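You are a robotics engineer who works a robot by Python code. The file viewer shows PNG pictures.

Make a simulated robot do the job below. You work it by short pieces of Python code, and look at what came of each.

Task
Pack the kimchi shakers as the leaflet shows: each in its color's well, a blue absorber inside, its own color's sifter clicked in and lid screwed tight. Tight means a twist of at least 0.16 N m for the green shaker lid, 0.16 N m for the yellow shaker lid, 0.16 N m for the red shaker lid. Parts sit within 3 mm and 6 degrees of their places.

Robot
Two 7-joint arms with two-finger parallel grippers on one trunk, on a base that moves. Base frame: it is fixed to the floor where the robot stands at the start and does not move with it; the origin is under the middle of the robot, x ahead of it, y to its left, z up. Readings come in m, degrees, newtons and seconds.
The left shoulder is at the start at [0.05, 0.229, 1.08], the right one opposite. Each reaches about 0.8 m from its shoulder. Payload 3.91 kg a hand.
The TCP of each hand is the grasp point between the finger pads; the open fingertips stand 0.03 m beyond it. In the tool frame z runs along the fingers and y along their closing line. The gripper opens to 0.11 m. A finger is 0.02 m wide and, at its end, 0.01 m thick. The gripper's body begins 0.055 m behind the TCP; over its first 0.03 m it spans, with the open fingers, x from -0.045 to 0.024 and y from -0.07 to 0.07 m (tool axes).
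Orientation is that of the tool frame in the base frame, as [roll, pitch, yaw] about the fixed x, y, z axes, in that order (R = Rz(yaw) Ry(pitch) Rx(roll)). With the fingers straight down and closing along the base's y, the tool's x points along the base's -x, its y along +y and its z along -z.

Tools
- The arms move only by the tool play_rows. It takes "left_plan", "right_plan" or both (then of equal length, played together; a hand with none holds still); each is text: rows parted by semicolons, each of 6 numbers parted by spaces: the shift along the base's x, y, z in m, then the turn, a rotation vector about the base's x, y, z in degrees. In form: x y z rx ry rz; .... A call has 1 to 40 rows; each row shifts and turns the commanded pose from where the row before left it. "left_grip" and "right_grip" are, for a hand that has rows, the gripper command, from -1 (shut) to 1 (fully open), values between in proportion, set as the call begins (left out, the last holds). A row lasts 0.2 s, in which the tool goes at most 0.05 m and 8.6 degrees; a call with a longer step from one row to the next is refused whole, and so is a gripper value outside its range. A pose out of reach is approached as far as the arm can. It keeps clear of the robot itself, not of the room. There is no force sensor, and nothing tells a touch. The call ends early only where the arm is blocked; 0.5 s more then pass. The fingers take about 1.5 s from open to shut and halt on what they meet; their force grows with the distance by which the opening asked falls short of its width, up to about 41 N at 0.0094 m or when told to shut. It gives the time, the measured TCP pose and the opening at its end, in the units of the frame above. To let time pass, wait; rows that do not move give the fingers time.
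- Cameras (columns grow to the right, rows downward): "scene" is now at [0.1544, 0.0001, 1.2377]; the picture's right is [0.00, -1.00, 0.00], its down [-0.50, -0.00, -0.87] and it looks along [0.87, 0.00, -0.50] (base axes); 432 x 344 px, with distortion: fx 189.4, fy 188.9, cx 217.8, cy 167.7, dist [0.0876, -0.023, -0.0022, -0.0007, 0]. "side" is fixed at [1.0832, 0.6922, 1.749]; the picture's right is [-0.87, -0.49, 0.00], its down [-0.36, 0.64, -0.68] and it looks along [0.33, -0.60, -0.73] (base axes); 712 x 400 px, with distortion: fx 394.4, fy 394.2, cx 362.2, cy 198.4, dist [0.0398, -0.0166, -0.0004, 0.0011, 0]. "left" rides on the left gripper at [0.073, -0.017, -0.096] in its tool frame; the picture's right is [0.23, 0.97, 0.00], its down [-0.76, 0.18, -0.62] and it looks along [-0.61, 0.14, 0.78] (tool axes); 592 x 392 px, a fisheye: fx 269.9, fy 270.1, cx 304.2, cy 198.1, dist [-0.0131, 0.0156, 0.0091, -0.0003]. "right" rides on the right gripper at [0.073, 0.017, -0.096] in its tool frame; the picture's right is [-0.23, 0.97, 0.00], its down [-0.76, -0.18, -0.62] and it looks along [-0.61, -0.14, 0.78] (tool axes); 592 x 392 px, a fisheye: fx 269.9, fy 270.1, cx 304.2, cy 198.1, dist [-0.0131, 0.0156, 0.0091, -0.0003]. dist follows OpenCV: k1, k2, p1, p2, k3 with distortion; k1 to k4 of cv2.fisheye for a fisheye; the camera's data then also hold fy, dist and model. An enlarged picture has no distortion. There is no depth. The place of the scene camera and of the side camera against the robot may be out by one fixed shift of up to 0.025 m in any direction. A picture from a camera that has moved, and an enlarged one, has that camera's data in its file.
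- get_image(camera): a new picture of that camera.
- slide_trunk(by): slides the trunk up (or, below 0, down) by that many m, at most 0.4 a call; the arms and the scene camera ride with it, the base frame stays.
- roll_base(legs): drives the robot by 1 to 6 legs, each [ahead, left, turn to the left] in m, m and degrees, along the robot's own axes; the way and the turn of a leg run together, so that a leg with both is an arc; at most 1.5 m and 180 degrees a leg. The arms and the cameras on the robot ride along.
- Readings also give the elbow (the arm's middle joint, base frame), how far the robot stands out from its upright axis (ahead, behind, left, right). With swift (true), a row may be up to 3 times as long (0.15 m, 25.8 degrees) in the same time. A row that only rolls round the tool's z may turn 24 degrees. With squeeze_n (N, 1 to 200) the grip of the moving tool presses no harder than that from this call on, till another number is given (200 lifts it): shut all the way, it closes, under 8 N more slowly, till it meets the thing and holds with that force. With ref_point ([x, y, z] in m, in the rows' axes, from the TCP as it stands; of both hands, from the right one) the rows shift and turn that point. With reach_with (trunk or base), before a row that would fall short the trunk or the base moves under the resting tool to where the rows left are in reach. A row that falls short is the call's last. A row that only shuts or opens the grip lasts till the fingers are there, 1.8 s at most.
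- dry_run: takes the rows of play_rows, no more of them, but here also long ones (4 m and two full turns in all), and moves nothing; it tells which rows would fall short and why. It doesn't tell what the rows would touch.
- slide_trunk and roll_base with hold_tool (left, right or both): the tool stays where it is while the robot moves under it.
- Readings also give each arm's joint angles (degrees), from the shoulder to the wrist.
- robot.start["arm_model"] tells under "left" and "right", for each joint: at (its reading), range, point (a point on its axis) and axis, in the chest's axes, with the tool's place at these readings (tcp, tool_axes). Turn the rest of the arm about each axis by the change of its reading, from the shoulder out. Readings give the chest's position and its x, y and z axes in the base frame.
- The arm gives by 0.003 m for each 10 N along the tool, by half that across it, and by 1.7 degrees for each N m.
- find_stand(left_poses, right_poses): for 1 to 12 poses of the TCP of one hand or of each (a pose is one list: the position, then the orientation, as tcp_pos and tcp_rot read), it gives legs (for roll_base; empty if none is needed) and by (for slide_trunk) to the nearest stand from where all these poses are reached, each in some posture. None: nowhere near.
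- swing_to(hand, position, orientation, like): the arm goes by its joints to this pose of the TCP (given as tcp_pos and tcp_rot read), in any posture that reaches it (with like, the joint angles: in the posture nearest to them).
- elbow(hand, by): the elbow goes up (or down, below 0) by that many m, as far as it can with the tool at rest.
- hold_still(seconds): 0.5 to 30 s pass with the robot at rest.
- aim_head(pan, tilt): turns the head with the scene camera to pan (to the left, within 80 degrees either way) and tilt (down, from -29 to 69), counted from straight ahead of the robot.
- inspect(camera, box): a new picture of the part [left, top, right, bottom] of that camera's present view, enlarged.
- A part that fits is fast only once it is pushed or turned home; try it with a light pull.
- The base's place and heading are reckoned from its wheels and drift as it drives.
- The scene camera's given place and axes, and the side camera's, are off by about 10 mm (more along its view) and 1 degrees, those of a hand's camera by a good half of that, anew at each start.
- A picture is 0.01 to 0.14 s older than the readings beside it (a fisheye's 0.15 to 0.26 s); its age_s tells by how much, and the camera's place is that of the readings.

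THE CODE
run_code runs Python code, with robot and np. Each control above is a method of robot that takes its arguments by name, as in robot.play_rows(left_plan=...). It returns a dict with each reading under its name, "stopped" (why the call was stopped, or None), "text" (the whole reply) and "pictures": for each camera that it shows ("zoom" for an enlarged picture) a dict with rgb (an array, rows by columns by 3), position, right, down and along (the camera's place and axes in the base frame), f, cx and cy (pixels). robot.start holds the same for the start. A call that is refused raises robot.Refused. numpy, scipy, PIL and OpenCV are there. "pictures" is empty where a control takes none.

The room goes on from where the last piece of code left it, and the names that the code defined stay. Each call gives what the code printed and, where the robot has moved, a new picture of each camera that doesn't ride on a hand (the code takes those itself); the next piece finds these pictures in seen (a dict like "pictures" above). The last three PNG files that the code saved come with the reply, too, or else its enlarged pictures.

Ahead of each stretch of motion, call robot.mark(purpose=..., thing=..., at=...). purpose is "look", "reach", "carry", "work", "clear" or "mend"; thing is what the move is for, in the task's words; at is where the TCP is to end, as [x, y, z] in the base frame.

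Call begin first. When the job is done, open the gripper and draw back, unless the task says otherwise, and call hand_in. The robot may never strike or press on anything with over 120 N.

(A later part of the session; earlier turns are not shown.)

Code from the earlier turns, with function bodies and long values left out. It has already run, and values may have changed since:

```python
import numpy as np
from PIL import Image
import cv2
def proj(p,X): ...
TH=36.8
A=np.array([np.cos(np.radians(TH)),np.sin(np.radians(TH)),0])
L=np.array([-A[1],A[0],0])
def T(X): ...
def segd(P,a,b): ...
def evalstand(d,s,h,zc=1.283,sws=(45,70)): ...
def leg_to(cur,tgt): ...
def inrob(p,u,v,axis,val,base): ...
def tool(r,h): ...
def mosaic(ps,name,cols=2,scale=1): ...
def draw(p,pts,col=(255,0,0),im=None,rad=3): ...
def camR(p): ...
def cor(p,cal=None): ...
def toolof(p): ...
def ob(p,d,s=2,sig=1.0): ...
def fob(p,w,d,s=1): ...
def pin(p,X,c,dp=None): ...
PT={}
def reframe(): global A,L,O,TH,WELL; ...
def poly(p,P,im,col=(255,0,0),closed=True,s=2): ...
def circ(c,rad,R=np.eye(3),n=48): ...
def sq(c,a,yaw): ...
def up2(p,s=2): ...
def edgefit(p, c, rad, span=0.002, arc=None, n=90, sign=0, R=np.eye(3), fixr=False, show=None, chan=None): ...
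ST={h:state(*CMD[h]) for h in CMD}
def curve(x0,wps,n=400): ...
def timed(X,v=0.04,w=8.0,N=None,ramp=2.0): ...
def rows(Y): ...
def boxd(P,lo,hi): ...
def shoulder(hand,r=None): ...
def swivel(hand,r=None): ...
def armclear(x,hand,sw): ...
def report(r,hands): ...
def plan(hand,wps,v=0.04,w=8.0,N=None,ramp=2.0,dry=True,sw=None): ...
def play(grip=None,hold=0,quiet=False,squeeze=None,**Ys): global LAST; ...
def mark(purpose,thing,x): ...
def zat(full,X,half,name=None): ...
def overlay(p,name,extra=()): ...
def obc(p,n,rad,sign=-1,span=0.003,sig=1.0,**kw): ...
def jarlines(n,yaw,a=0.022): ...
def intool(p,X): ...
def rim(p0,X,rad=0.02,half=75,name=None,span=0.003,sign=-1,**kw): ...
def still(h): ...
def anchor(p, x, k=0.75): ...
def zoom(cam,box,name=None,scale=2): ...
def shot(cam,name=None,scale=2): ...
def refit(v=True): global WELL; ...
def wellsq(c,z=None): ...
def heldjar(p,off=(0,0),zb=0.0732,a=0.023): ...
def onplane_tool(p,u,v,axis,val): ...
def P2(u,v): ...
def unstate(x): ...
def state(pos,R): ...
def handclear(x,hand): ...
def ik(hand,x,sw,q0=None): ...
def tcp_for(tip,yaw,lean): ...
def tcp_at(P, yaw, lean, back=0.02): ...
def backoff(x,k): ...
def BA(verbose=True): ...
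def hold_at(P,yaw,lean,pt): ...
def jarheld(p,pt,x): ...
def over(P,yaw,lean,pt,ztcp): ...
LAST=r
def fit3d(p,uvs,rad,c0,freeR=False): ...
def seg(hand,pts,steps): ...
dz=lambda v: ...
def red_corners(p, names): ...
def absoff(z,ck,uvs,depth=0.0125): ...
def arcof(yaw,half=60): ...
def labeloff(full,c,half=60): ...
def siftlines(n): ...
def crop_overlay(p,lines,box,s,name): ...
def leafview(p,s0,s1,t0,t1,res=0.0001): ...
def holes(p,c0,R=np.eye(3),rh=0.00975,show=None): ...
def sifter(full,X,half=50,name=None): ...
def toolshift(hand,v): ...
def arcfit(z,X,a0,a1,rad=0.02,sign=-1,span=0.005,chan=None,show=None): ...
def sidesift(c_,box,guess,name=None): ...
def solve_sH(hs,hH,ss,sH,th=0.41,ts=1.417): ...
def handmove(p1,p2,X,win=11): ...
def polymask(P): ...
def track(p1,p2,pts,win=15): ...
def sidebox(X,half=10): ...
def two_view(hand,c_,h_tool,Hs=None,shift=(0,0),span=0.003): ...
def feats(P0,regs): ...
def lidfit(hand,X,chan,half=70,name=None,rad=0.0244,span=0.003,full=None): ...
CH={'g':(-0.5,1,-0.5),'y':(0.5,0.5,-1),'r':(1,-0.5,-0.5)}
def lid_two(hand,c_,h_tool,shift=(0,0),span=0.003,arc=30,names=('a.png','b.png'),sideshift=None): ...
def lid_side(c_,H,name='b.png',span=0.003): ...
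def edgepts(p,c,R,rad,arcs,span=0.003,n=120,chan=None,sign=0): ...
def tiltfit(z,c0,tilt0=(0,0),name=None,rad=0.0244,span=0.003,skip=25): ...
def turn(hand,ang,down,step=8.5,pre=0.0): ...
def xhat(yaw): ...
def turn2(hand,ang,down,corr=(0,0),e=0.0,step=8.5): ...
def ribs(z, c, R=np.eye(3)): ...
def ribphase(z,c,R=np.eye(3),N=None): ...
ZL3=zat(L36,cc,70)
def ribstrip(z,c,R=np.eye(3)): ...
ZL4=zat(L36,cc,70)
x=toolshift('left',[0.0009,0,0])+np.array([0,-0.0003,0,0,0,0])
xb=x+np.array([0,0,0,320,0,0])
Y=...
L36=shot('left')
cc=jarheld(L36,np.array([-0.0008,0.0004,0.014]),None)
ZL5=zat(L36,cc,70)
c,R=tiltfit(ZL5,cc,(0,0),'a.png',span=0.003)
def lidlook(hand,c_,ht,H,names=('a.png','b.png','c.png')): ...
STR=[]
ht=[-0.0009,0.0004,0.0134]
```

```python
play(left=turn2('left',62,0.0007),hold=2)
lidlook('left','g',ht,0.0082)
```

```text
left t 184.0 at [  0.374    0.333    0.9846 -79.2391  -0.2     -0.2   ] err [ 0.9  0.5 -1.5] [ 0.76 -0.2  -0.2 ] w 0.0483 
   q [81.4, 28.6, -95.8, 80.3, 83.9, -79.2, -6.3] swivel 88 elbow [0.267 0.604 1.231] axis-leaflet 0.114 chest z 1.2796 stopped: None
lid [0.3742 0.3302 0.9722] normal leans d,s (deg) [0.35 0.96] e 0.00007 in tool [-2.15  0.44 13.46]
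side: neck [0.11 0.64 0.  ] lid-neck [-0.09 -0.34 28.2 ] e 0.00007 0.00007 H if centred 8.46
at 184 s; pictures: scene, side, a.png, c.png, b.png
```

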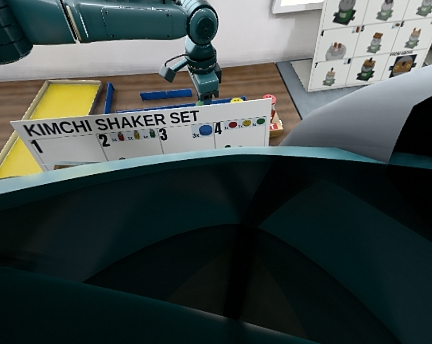

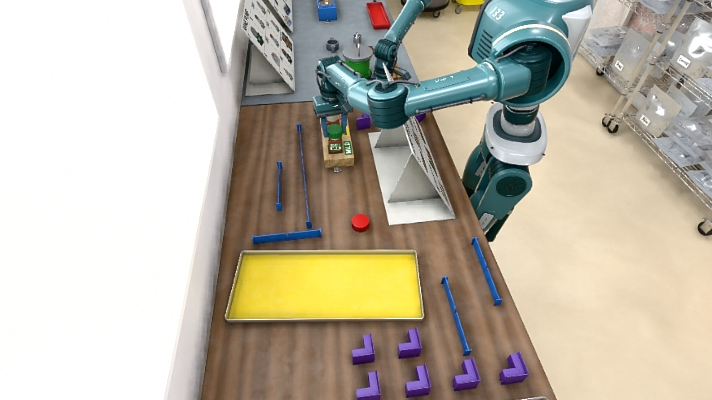

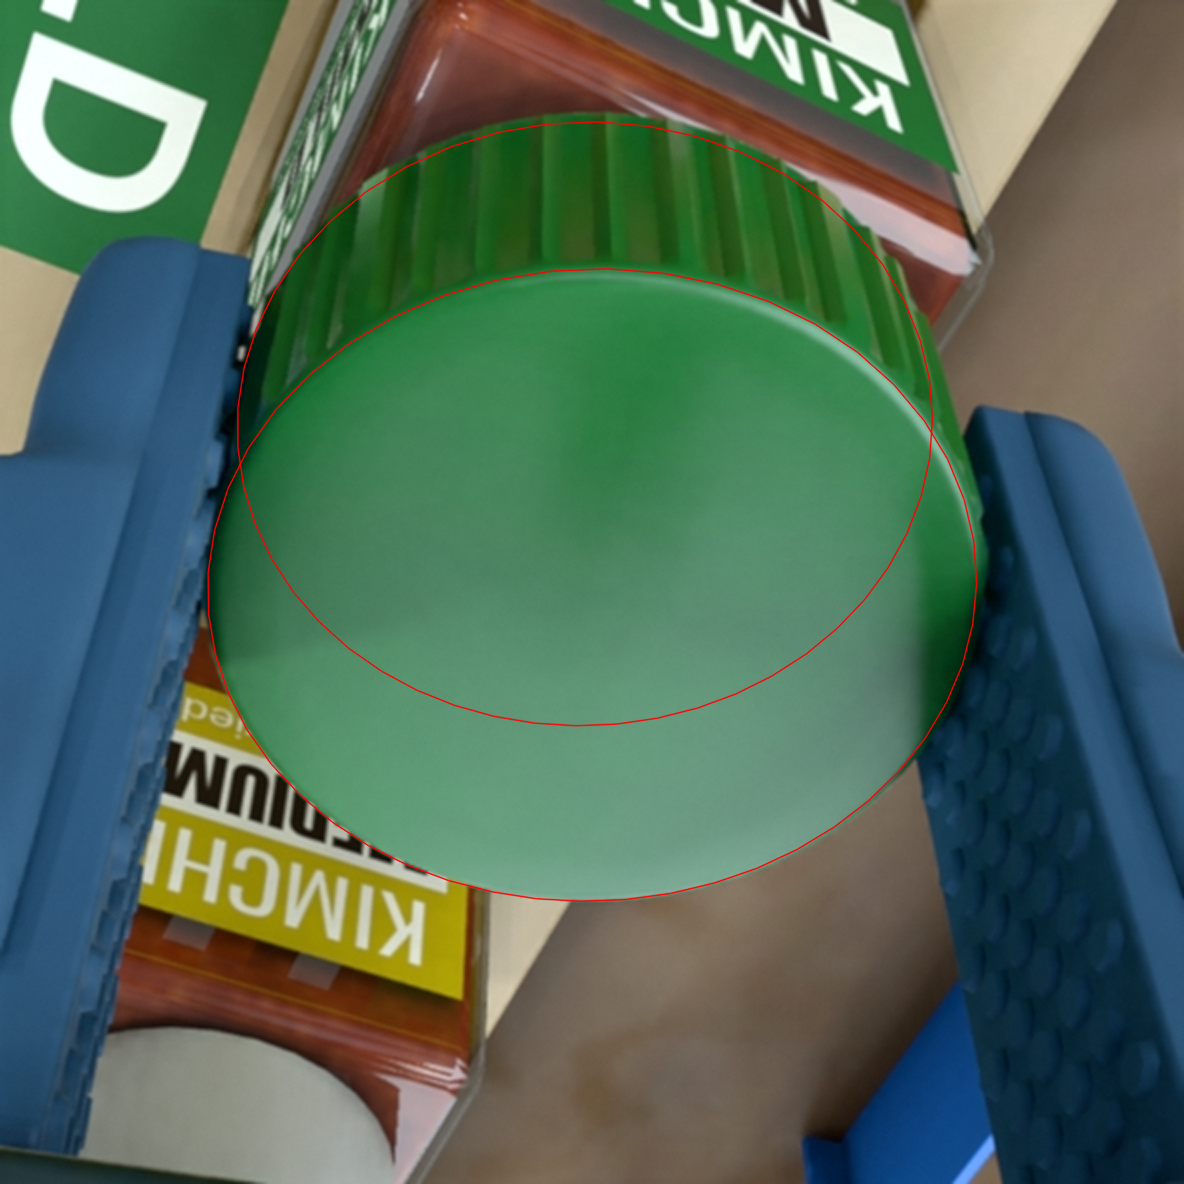

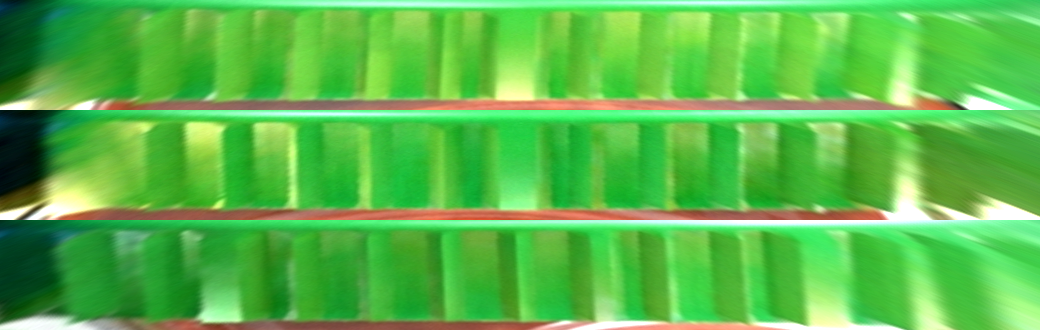

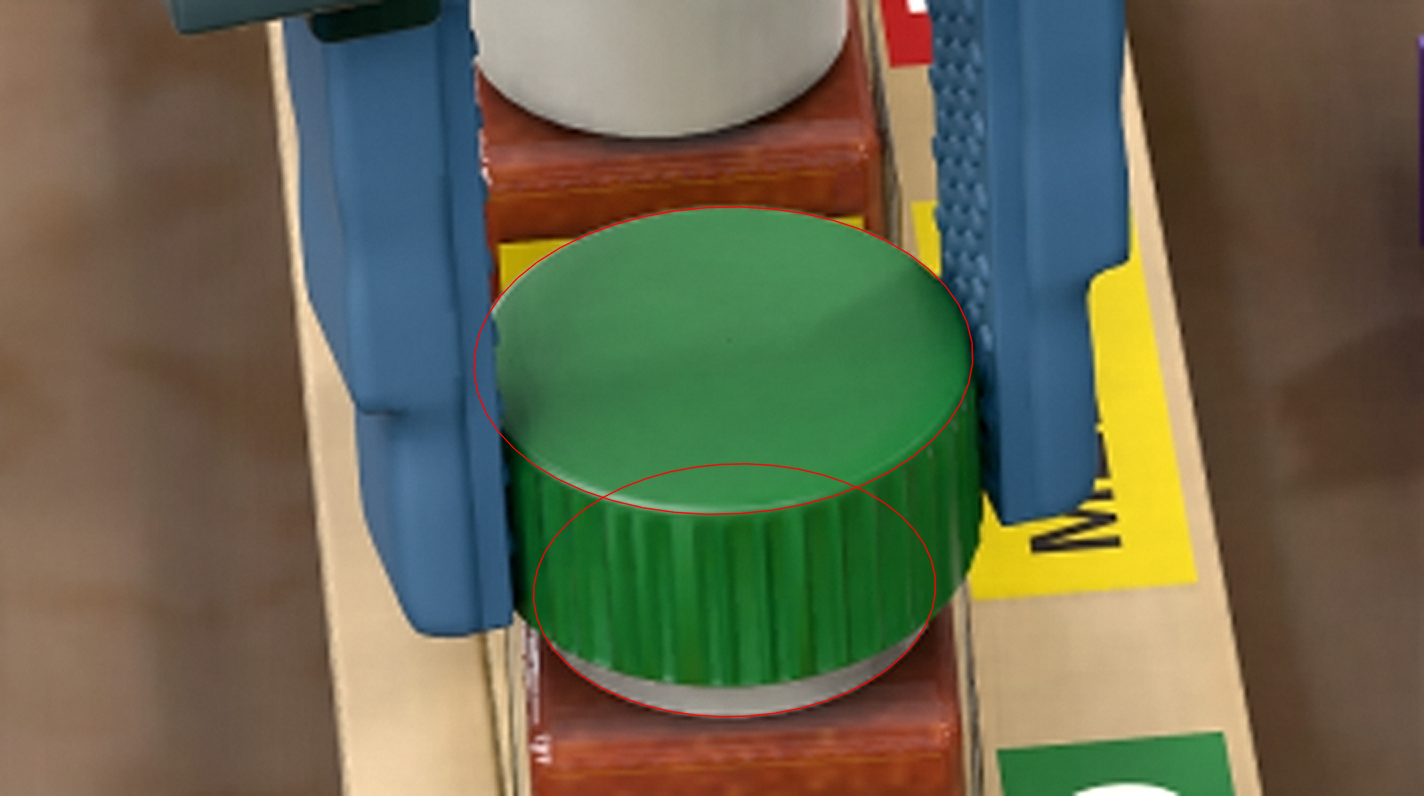

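```python
Cr=T(PT['C:r']); xl_pre=np.array([Cr[0],Cr[1],0.935,-50,0,0])
YL=plan('left',[ST['left']+dz(0.045),[0.38,0.42,1.05,-72,0,0],[0.35,0.62,1.04,-54,0,0],xl_pre+dz(0.04),xl_pre],v=0.04,sw=88)
print('at the grasp',handclear(xl_pre+dz(-0.042),'left'),armclear(xl_pre+dz(-0.042),'left',88),armclear(xl_pre+dz(-0.042),'left',80))
Ky=T(PT['K:y']); hy2=np.array([-0.0009,-0.00035,0.0154]); xr_pre=hold_at([Ky[0],Ky[1],Ky[2]+0.0305],-55,0,hy2)
YR=plan('right',[ST['right']+dz(0.09),[0.27,0.065,1.05,-25,0,0],[0.37,0.13,1.06,-42,0,0],xr_pre+np.array([0,-0.01,0.04,0,0,0]),xr_pre],v=0.035)
print(np.round(YL,3)); print(np.round(YR,3)); print(ik('right',xr_pre,78))
zoom('side',[325,190,405,250],'a.png')
```

```text
plan left 13 rows; hand-leaflet 0.045 arm axis-leaflet 0.079 every row is in reach
at the grasp 0.07098571324285105 0.07286720742526209 0.07569126761061225
plan right 15 rows; hand-leaflet 0.049 arm axis-leaflet 0.120 right hand would fall short: row 13, 14, 15 (row 13: the arm would meet the other arm; short by 0.019 m and 2.0 degrees; the last pose is in reach with the trunk moved by -0.1 m; with reach_with the robot looks for a place from which the rows are in reach)
[[  0.373   0.332   0.986 -80.      0.      0.   ]
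 [  0.373   0.333   0.996 -79.95    0.      0.   ]
 [  0.374   0.344   1.022 -78.987   0.      0.   ]
 [  0.377   0.377   1.041 -75.956   0.      0.   ]
 [  0.377   0.415   1.045 -72.468   0.      0.   ]
 [  0.374   0.454   1.047 -68.98    0.      0.   ]
 [  0.369   0.492   1.046 -65.514   0.      0.   ]
 [  0.363   0.53    1.044 -62.064   0.      0.   ]
 [  0.357   0.568   1.04  -58.532   0.      0.   ]
 [  0.35    0.605   1.03  -54.839   0.      0.   ]
 [  0.34    0.626   1.001 -51.641   0.      0.   ]
 [  0.334   0.629   0.965 -50.297   0.      0.   ]
 [  0.333   0.63    0.942 -50.018   0.      0.   ]
 [  0.332   0.63    0.935 -50.      0.      0.   ]]
[[  0.176   0.072   0.893 -20.      0.      0.   ]
 [  0.177   0.072   0.901 -20.006   0.      0.   ]
 [  0.178   0.072   0.927 -20.1     0.      0.   ]
 [  0.185   0.071   0.96  -20.458   0.      0.   ]
 [  0.199   0.07    0.99  -21.193   0.      0.   ]
 [  0.221   0.068   1.015 -22.4     0.      0.   ]
 [  0.25    0.069   1.033 -24.383   0.      0.   ]
 [  0.28    0.077   1.046 -27.574   0.      0.   ]
 [  0.309   0.091   1.054 -31.775   0.      0.   ]
 [  0.337   0.11    1.057 -36.607   0.      0.   ]
 [  0.359   0.136   1.058 -41.767   0.      0.   ]
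 [  0.371   0.167   1.056 -46.817   0.      0.   ]
 [  0.373   0.2     1.051 -51.199   0.      0.   ]
 [  0.375   0.227   1.034 -54.249   0.      0.   ]
 [  0.375   0.236   1.017 -54.958   0.      0.   ]
 [  0.375   0.238   1.011 -55.      0.      0.   ]]
[  87.   -9. -104.   42.  -82.   78.  -95.]
at 184 s; pictures: scene, side, a.png
```

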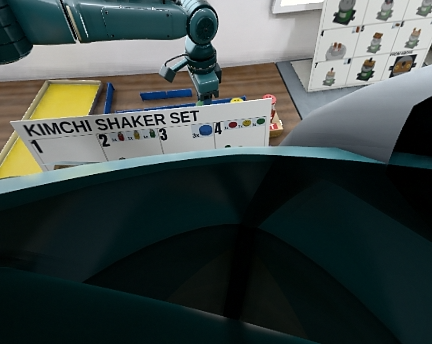

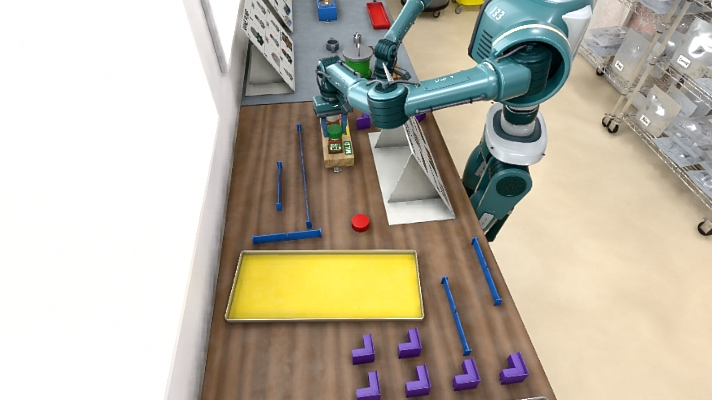

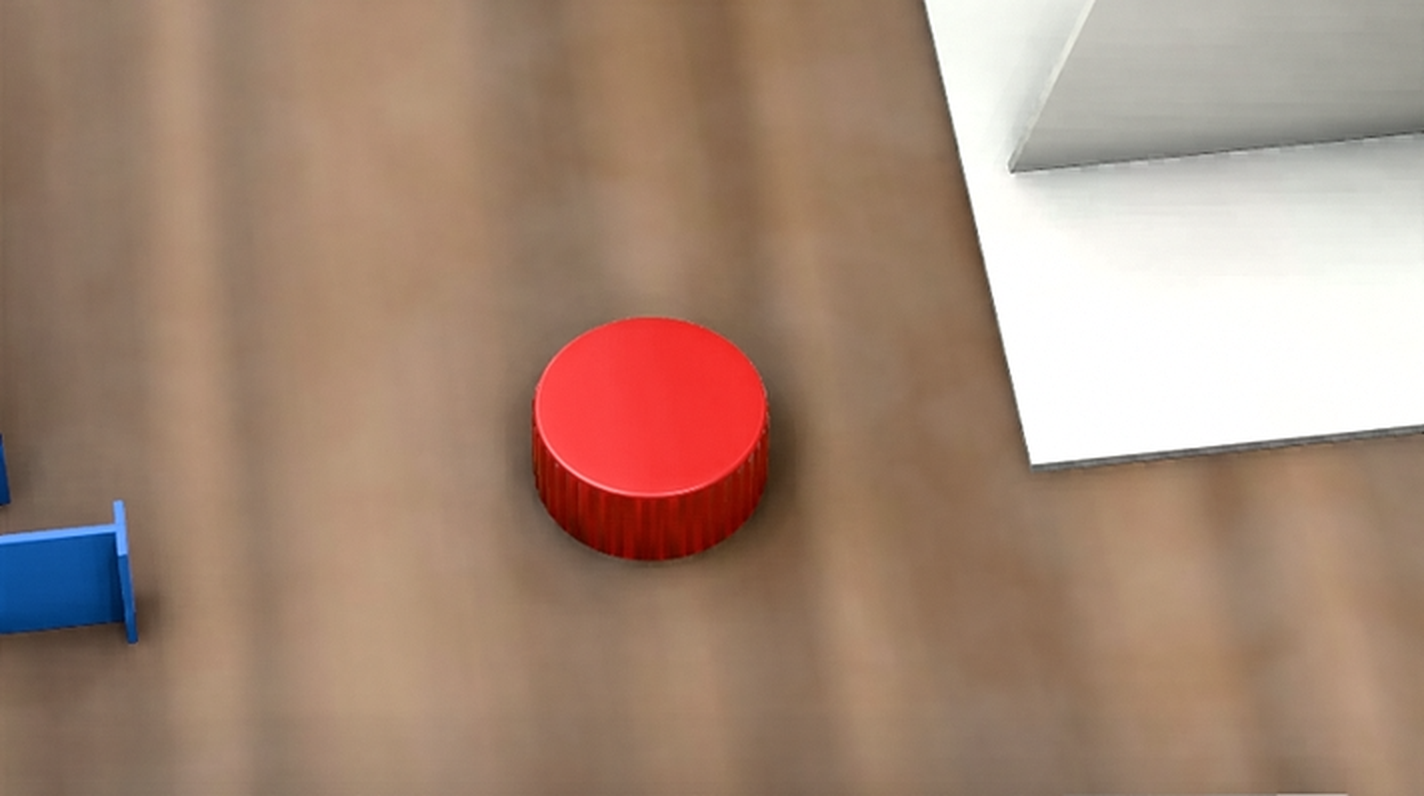

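```python
xg=xl_pre+dz(-0.042)
for sw in (40,50,60,70,80,90,100,110): print(sw,round(armclear(xg,'left',sw),3),ik('left',xg,sw))
n=max(len(YL),len(YR)); pad=lambda Y:';'.join(rows(Y)+['0 0 0 0 0 0']*(n-len(Y)))
print(robot.dry_run(left_plan=pad(YL),right_plan=pad(YR))['text'])
zoom('side',[290,30,450,140],'a.png')
```

```text
40 0.092 [ 112.   56. -163.  100.   96.  -35.    3.]
50 0.088 [ 106.   63. -151.  100.   90.  -43.    4.]
60 0.084 [  95.   69. -134.  100.   84.  -50.    3.]
70 0.08 [  75.   73. -109.  100.   78.  -58.    2.]
80 0.076 [ 49.  73. -78. 100.  73. -66.  -0.]
90 0.072 [ 28.  70. -51. 100.  68. -73.  -3.]
100 0.069 [ 15.  64. -32. 100.  62. -80.  -6.]
110 0.067 [  8.  57. -20. 100.  56. -87. -10.]
every row is in reach
at 184 s; pictures: scene, side, a.png
```

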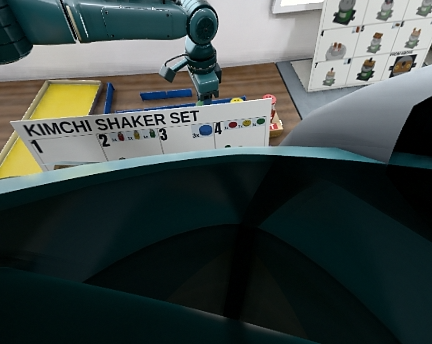

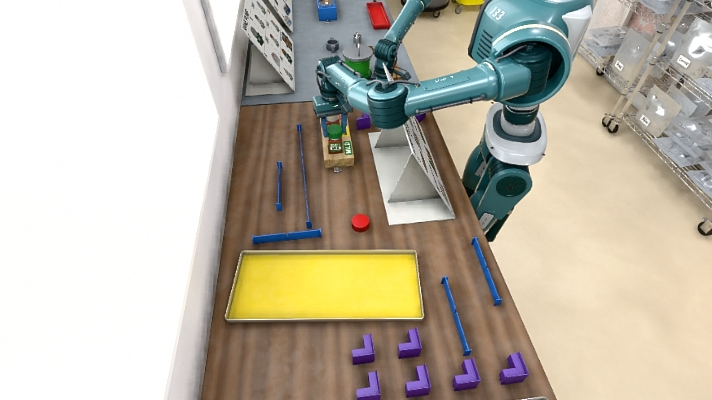

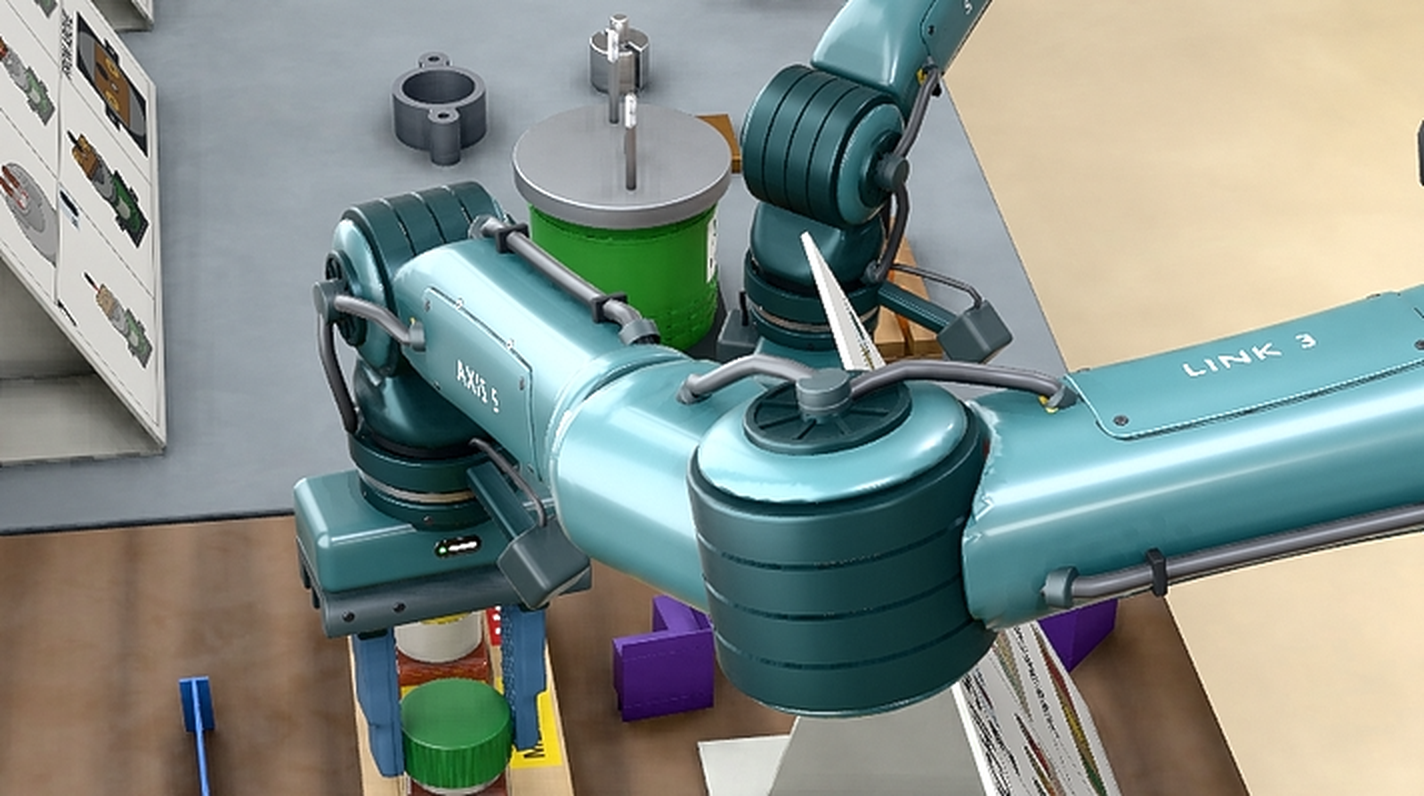

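```python
mark('clear','green shaker lid',ST['left']+dz(0.04))
play(left=still('left'),grip=0.068,quiet=True); print(LAST['left_gripper_width'])
mark('carry','yellow shaker lid (left hand reaches for the red lid)',xr_pre)
play(left=YL,right=YR,squeeze=25,hold=3)
L40=shot('left'); cr1,rr1,_=lidfit('left',PT['C:r'],CH['r'],half=55,name='c.png',span=0.004,full=L40)
R40=shot('right'); cc=jarheld(R40,hy2,None); Z=zat(R40,cc,70); c,R=tiltfit(Z,cc,(0,0),span=0.002)
s=lid_two('right','y',hy2,span=0.004)
```

```text
0.0684
left t 188.5 at [  0.3333   0.6283   0.9356 -50.3391   0.1      0.    ] err [ 0.9 -1.3  0.6] [-0.34  0.1   0.  ] w 0.0684 
   q [70.9, 76.4, -97.4, 104.2, 78.5, -66.1, 0.7] swivel 76 elbow [0.147 0.827 1.249] axis-leaflet 0.087 chest z 1.2823 stopped: None
right t 188.5 at [  0.3718   0.2374   1.0119 -54.9391   0.4     -0.    ] err [-3.  -0.7  1.2] [ 0.06  0.4  -0.  ] w 0.0479 
   q [86.3, -8.0, -103.0, 43.7, -83.9, 78.6, -93.8] swivel 80 elbow [0.111 0.103 1.258] axis-leaflet 0.118 chest z 1.2823 stopped: None
lid at [0.3327 0.63   0.878 ] r 0.02458 e 0.00001 in tool [ 0.31  0.77 56.83] by size [ 0.88  0.62 55.67]
lid [0.3746 0.2368 0.9953] normal leans d,s (deg) [-0.08 -0.14] e 0.00005 in tool [-0.98 -0.47 15.6 ]
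hand [-1.93  1.54 30.67] e 0.00002 side [-2.17  1.41 30.67] e 0.00009 0.00011 rim [ 0.11 -0.05  0.  ] -> d,s,H [-2.06  1.61 30.82] res [-0.11  0.02  0.11 -0.02]
at 189 s; pictures: scene, side, c.png, a.png, b.png
```

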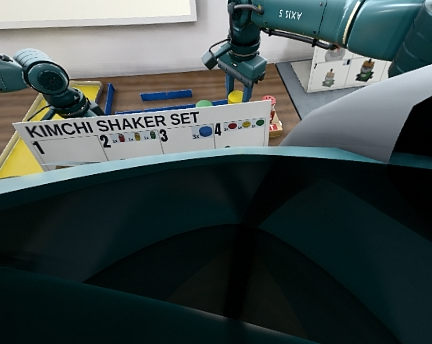

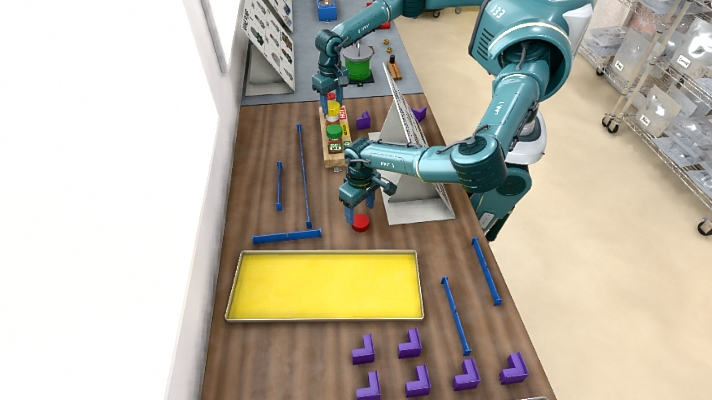

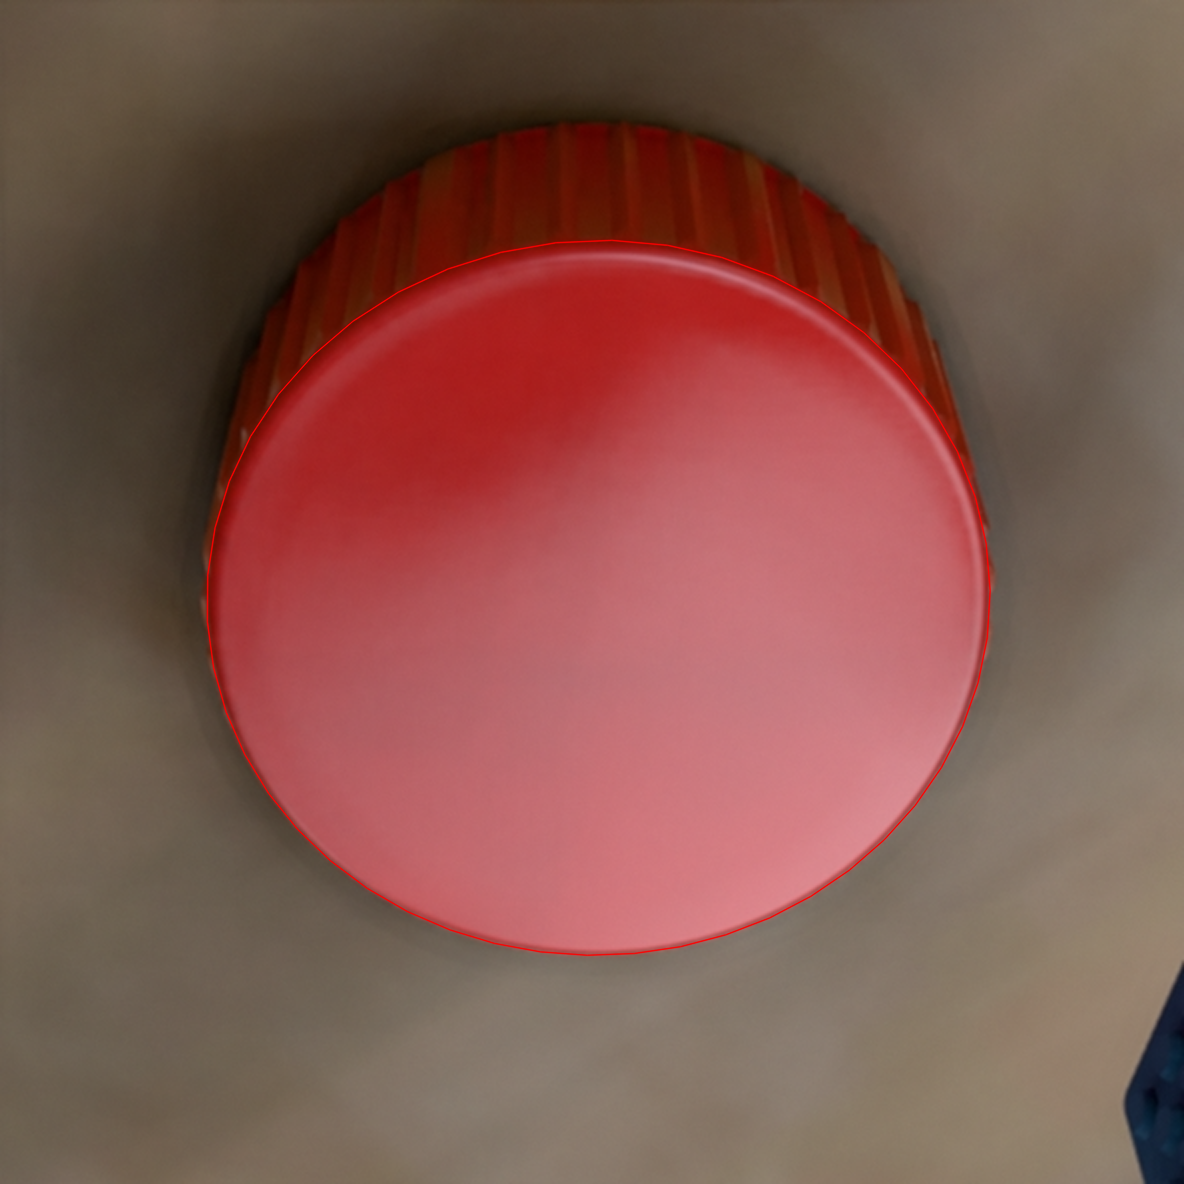

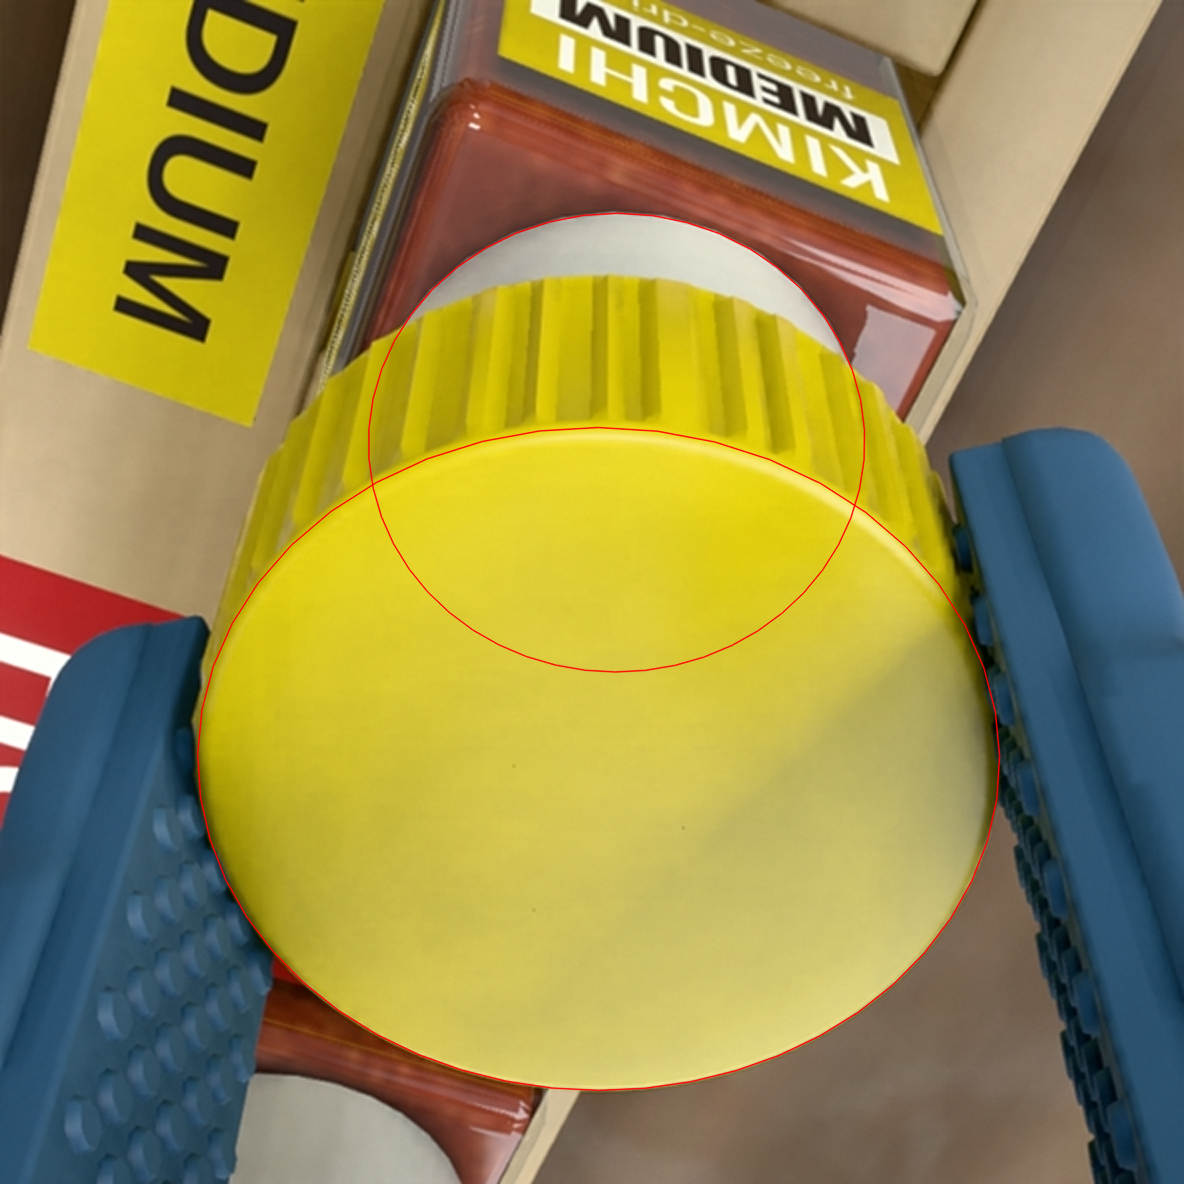

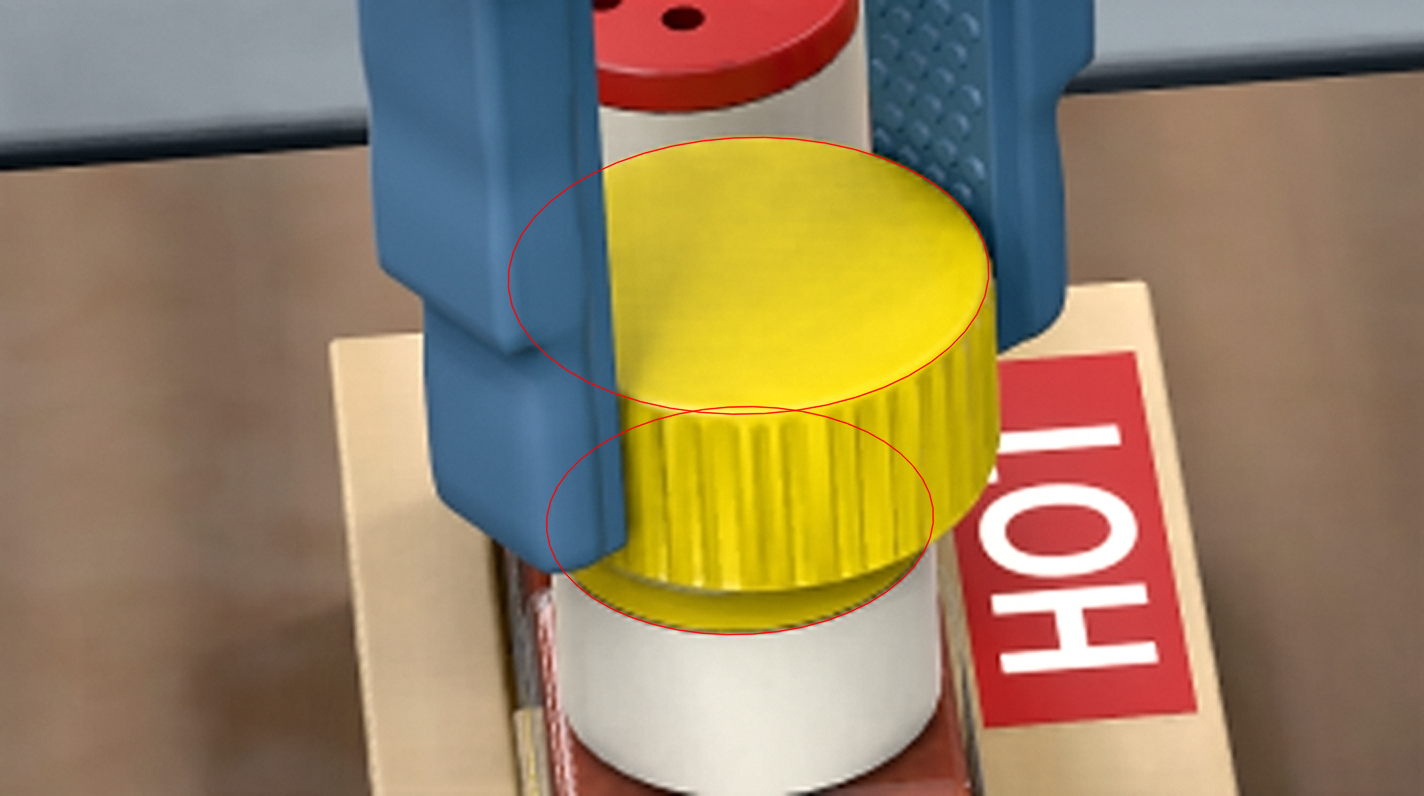

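```python
xr=ST['right']+np.array([-s[0]*0.75,-s[1]*0.75,-(s[2]-0.0272),0,0,0]); xl=toolshift('left',[0.0019,0.0004,0.0412])
mark('carry','yellow shaker lid (left hand reaches for the red lid)',xr)
play(right=seg('right',[xr],[3]),left=seg('left',[xl+dz(0.026),xl+dz(0.004),xl],[1,2,1]),hold=3)
s=lid_two('right','y',hy2,span=0.003)
cr2,rr2,_=lidfit('left',cr1,CH['r'],half=70,name='c.png')
```

```text
right t 190.0 at [  0.3766   0.2371   1.008  -54.9391   0.4     -0.    ] err [0.2 0.2 0.9] [ 0.06  0.4  -0.  ] w 0.0479 
   q [86.4, -8.9, -104.0, 41.8, -82.7, 78.3, -95.0] swivel 80 elbow [0.11  0.105 1.255] axis-leaflet 0.115 chest z 1.2803 stopped: None
left t 190.0 at [  0.3329   0.6296   0.8948 -50.3391  -0.       0.    ] err [ 1.4 -1.7  1. ] [-0.34 -0.    0.  ] w 0.0684 
   q [71.5, 73.2, -104.7, 100.2, 77.6, -59.3, 1.1] swivel 72 elbow [0.157 0.817 1.24 ] axis-leaflet 0.079 chest z 1.2803 stopped: None
hand [ 1.04  0.68 27.05] e 0.00001 side [ 0.95  1.65 27.05] e 0.00010 0.00011 rim [0.12 0.   0.  ] -> d,s,H [ 1.01  0.42 26.22] res [-0.12  0.02  0.12 -0.02]
lid at [0.3332 0.6295 0.878 ] r 0.02467 e 0.00001 in tool [-2.22  0.16 15.65] by size [-1.35 -0.05 14.4 ]
at 190 s; pictures: scene, side, a.png, b.png, c.png
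```

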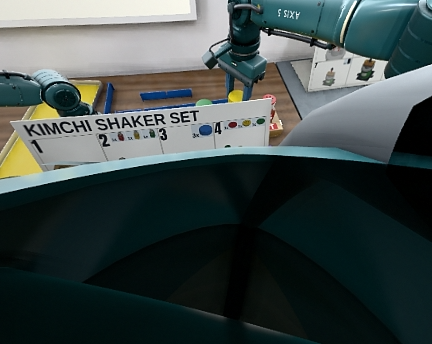

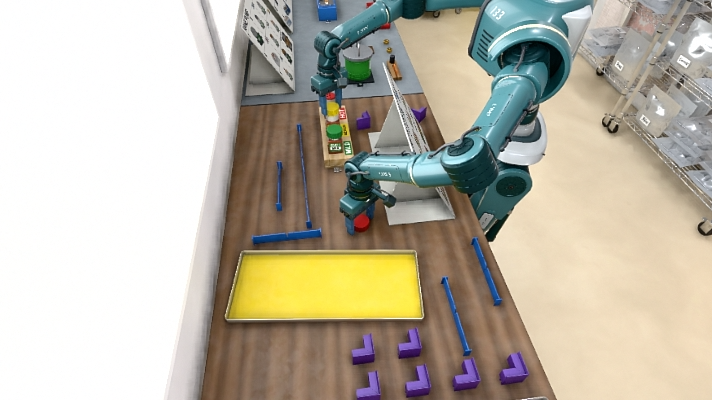

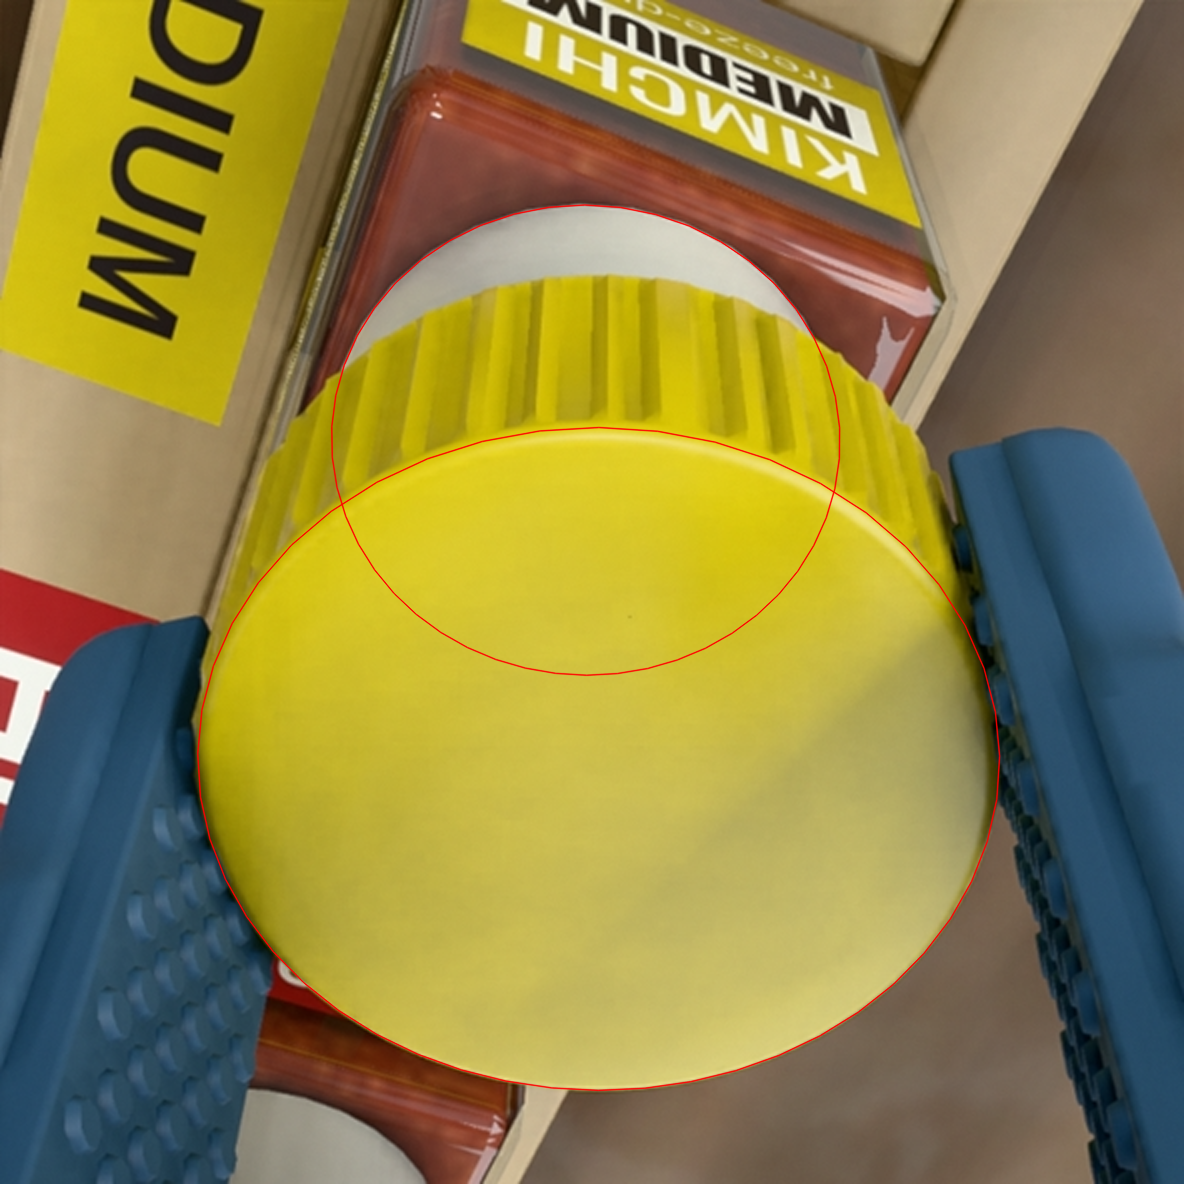

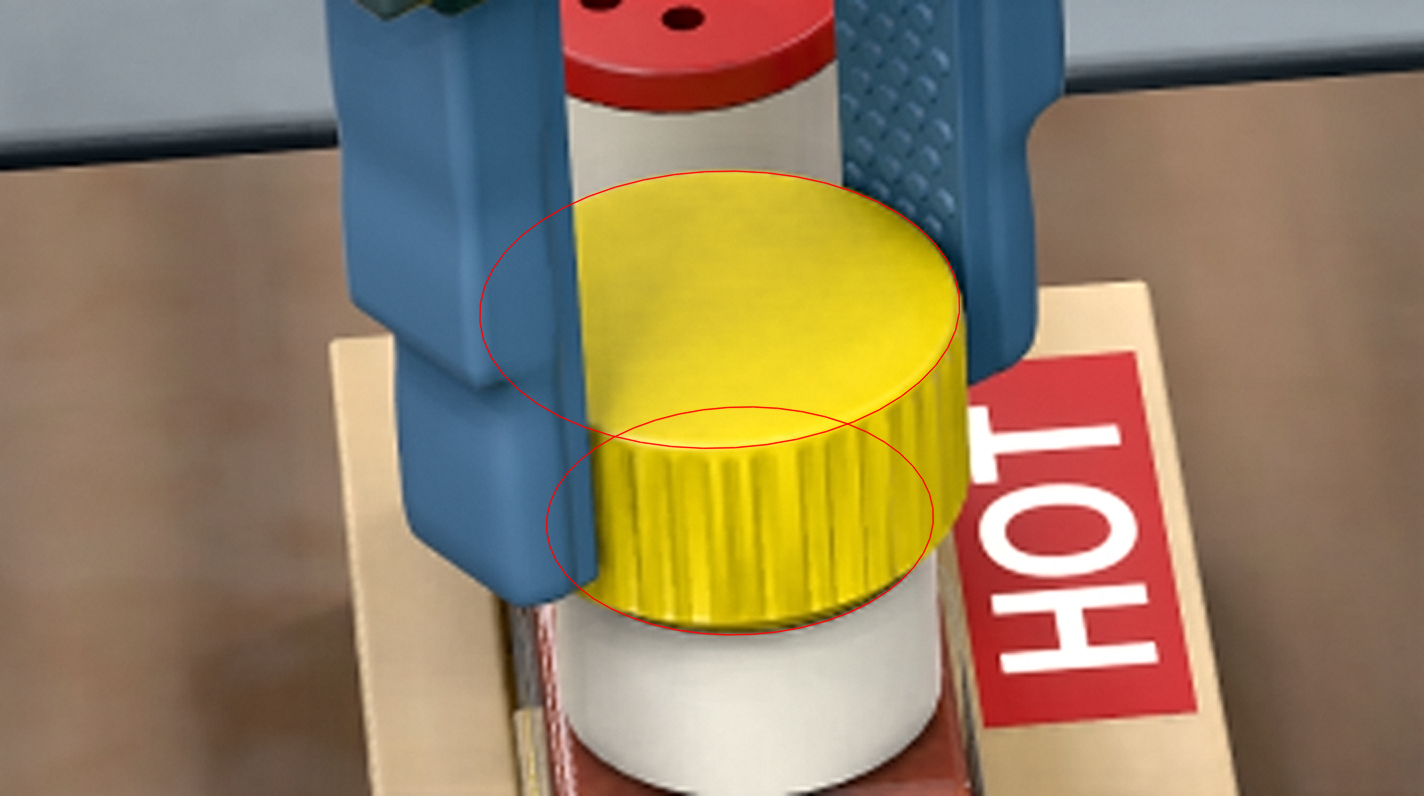

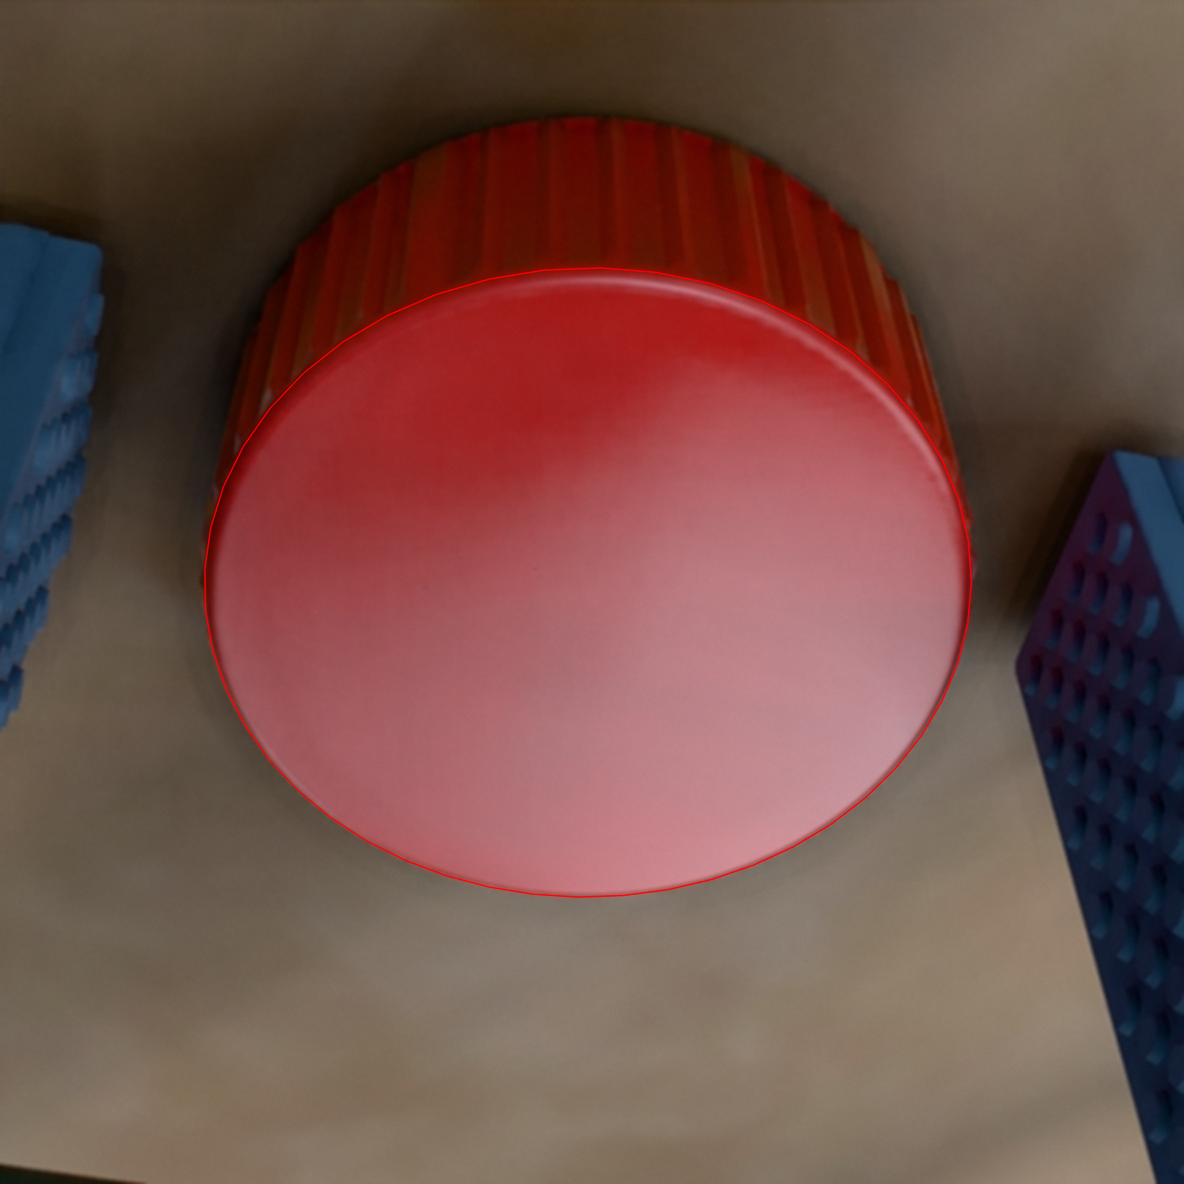

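```python
x0=ST['right']+np.array([-s[0]*0.7,-s[1]*0.7,0,0,0,0]); xr=x0+dz(-(s[2]-0.0222))
mark('carry','yellow shaker lid',xr+dz(-0.009))
play(right=seg('right',[x0+dz(-0.0005),xr],[1,3]),left=still('left'),grip={'left':0},squeeze=25,hold=2)
def lid_two2(hand,c_,h_tool,span=0.002,arc=28):
    K=PT['K:'+c_]; Nb=K-[0,0,0.02]
    F=shot(hand); cc=jarheld(F,h_tool,None); z=zat(F,cc-[0,0,0.015],70); im=up2(z); o=cor(z)['position']; a=np.degrees(np.arctan2((o-K)@L,(o-K)@A))
    tiltfit(z,cc,(0,0),span=0.002)
    cb,e,k=arcfit(z,np.r_[cc[:2],Nb[2]],a-arc,a+arc,span=span,sign=-1,show=im); poly(cor(z),circ(cc,0.0244),im); Image.fromarray(im).save('a.png')
    d1=T(cc)-T(cb+[0,0,0.02]); u=(o-K)*[1,1,0]; u/=np.linalg.norm(u); v=T(o)-T(cb+0.019*u); g1=v[:2]/v[2]
    zs=zoom('side',sidebox(K,12)); ims=up2(zs); q=cor(zs); os_=q['position']
    cs,e2,k=arcfit(zs,Nb,35,145,sign=-1,span=0.002,show=ims); guess=cs+(cc-cb)
    cl,rl,e3,k=edgefit(q,guess,0.0244,span=0.003,sign=-1,chan=CH[c_],arc=(TH-150,TH-30),fixr=True,n=60,show=ims); Image.fromarray(ims).save('b.png')
    d2=T(cl)-T(cs+[0,0,0.02]); v=T(os_)-T(cl); g2=v[:2]/v[2]
    M=np.array([[1,0,-g1[0]],[0,1,-g1[1]],[1,0,-g2[0]],[0,1,-g2[1]]]); b=np.r_[d1[:2]-g1*d1[2],d2[:2]-g2*d2[2]]
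    s=np.linalg.lstsq(M,b,rcond=None)[0]; print('hand',np.round(d1*1000,2),'e %.5f'%e,'side',np.round(d2*1000,2),'e %.5f %.5f'%(e2,e3),'neck',np.round((T(cs)-T(Nb))*1000,2),'-> d,s,H',np.round(s*1000,2),'res',np.round((M@s-b)*1000,2)); return s
s=lid_two2('right','y',hy2)
cr2,rr2,ZLr=lidfit('left',cr2,CH['r'],half=70); c,R=tiltfit(ZLr,cr2,(0,0),'c.png',span=0.0015)
```

```text
right t 192.2 at [  0.3744   0.2359   1.003  -54.9391   0.4     -0.    ] err [-1.2 -0.8 -0.1] [ 0.06  0.4  -0.  ] w 0.0479 
   q [86.0, -8.8, -104.2, 42.0, -82.9, 77.9, -94.8] swivel 80 elbow [0.107 0.104 1.252] axis-leaflet 0.112 chest z 1.2803 stopped: None
left t 192.2 at [  0.3322   0.6294   0.8946 -49.8391   0.1      0.    ] err [ 0.7 -1.9  0.8] [0.16 0.1  0.  ] w 0.0477 
   q [71.5, 73.3, -104.6, 100.1, 77.6, -59.3, 1.3] swivel 72 elbow [0.157 0.817 1.242] axis-leaflet 0.078 chest z 1.2803 stopped: None
lid [0.3758 0.2355 0.9872] normal leans d,s (deg) [ 0.51 -0.05] e 0.00005 in tool [-1.22 -0.38 15.72]
hand [ 0.07  0.67 22.73] e 0.00003 side [-0.06  1.03 22.73] e 0.00007 0.00007 neck [0.04 0.59 0.  ] -> d,s,H [ 0.01  0.59 22.44] res [-0.1   0.02  0.1  -0.02]
lid at [0.3333 0.6295 0.878 ] r 0.02458 e 0.00003 in tool [-2.35  0.43 15.74] by size [-1.77  0.28 14.9 ]
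lid [0.3333 0.6292 0.878 ] normal leans d,s (deg) [ 0.68 -0.24] e 0.00009 in tool [-2.57  0.33 15.73]
at 192 s; pictures: scene, side, a.png, b.png, c.png
```

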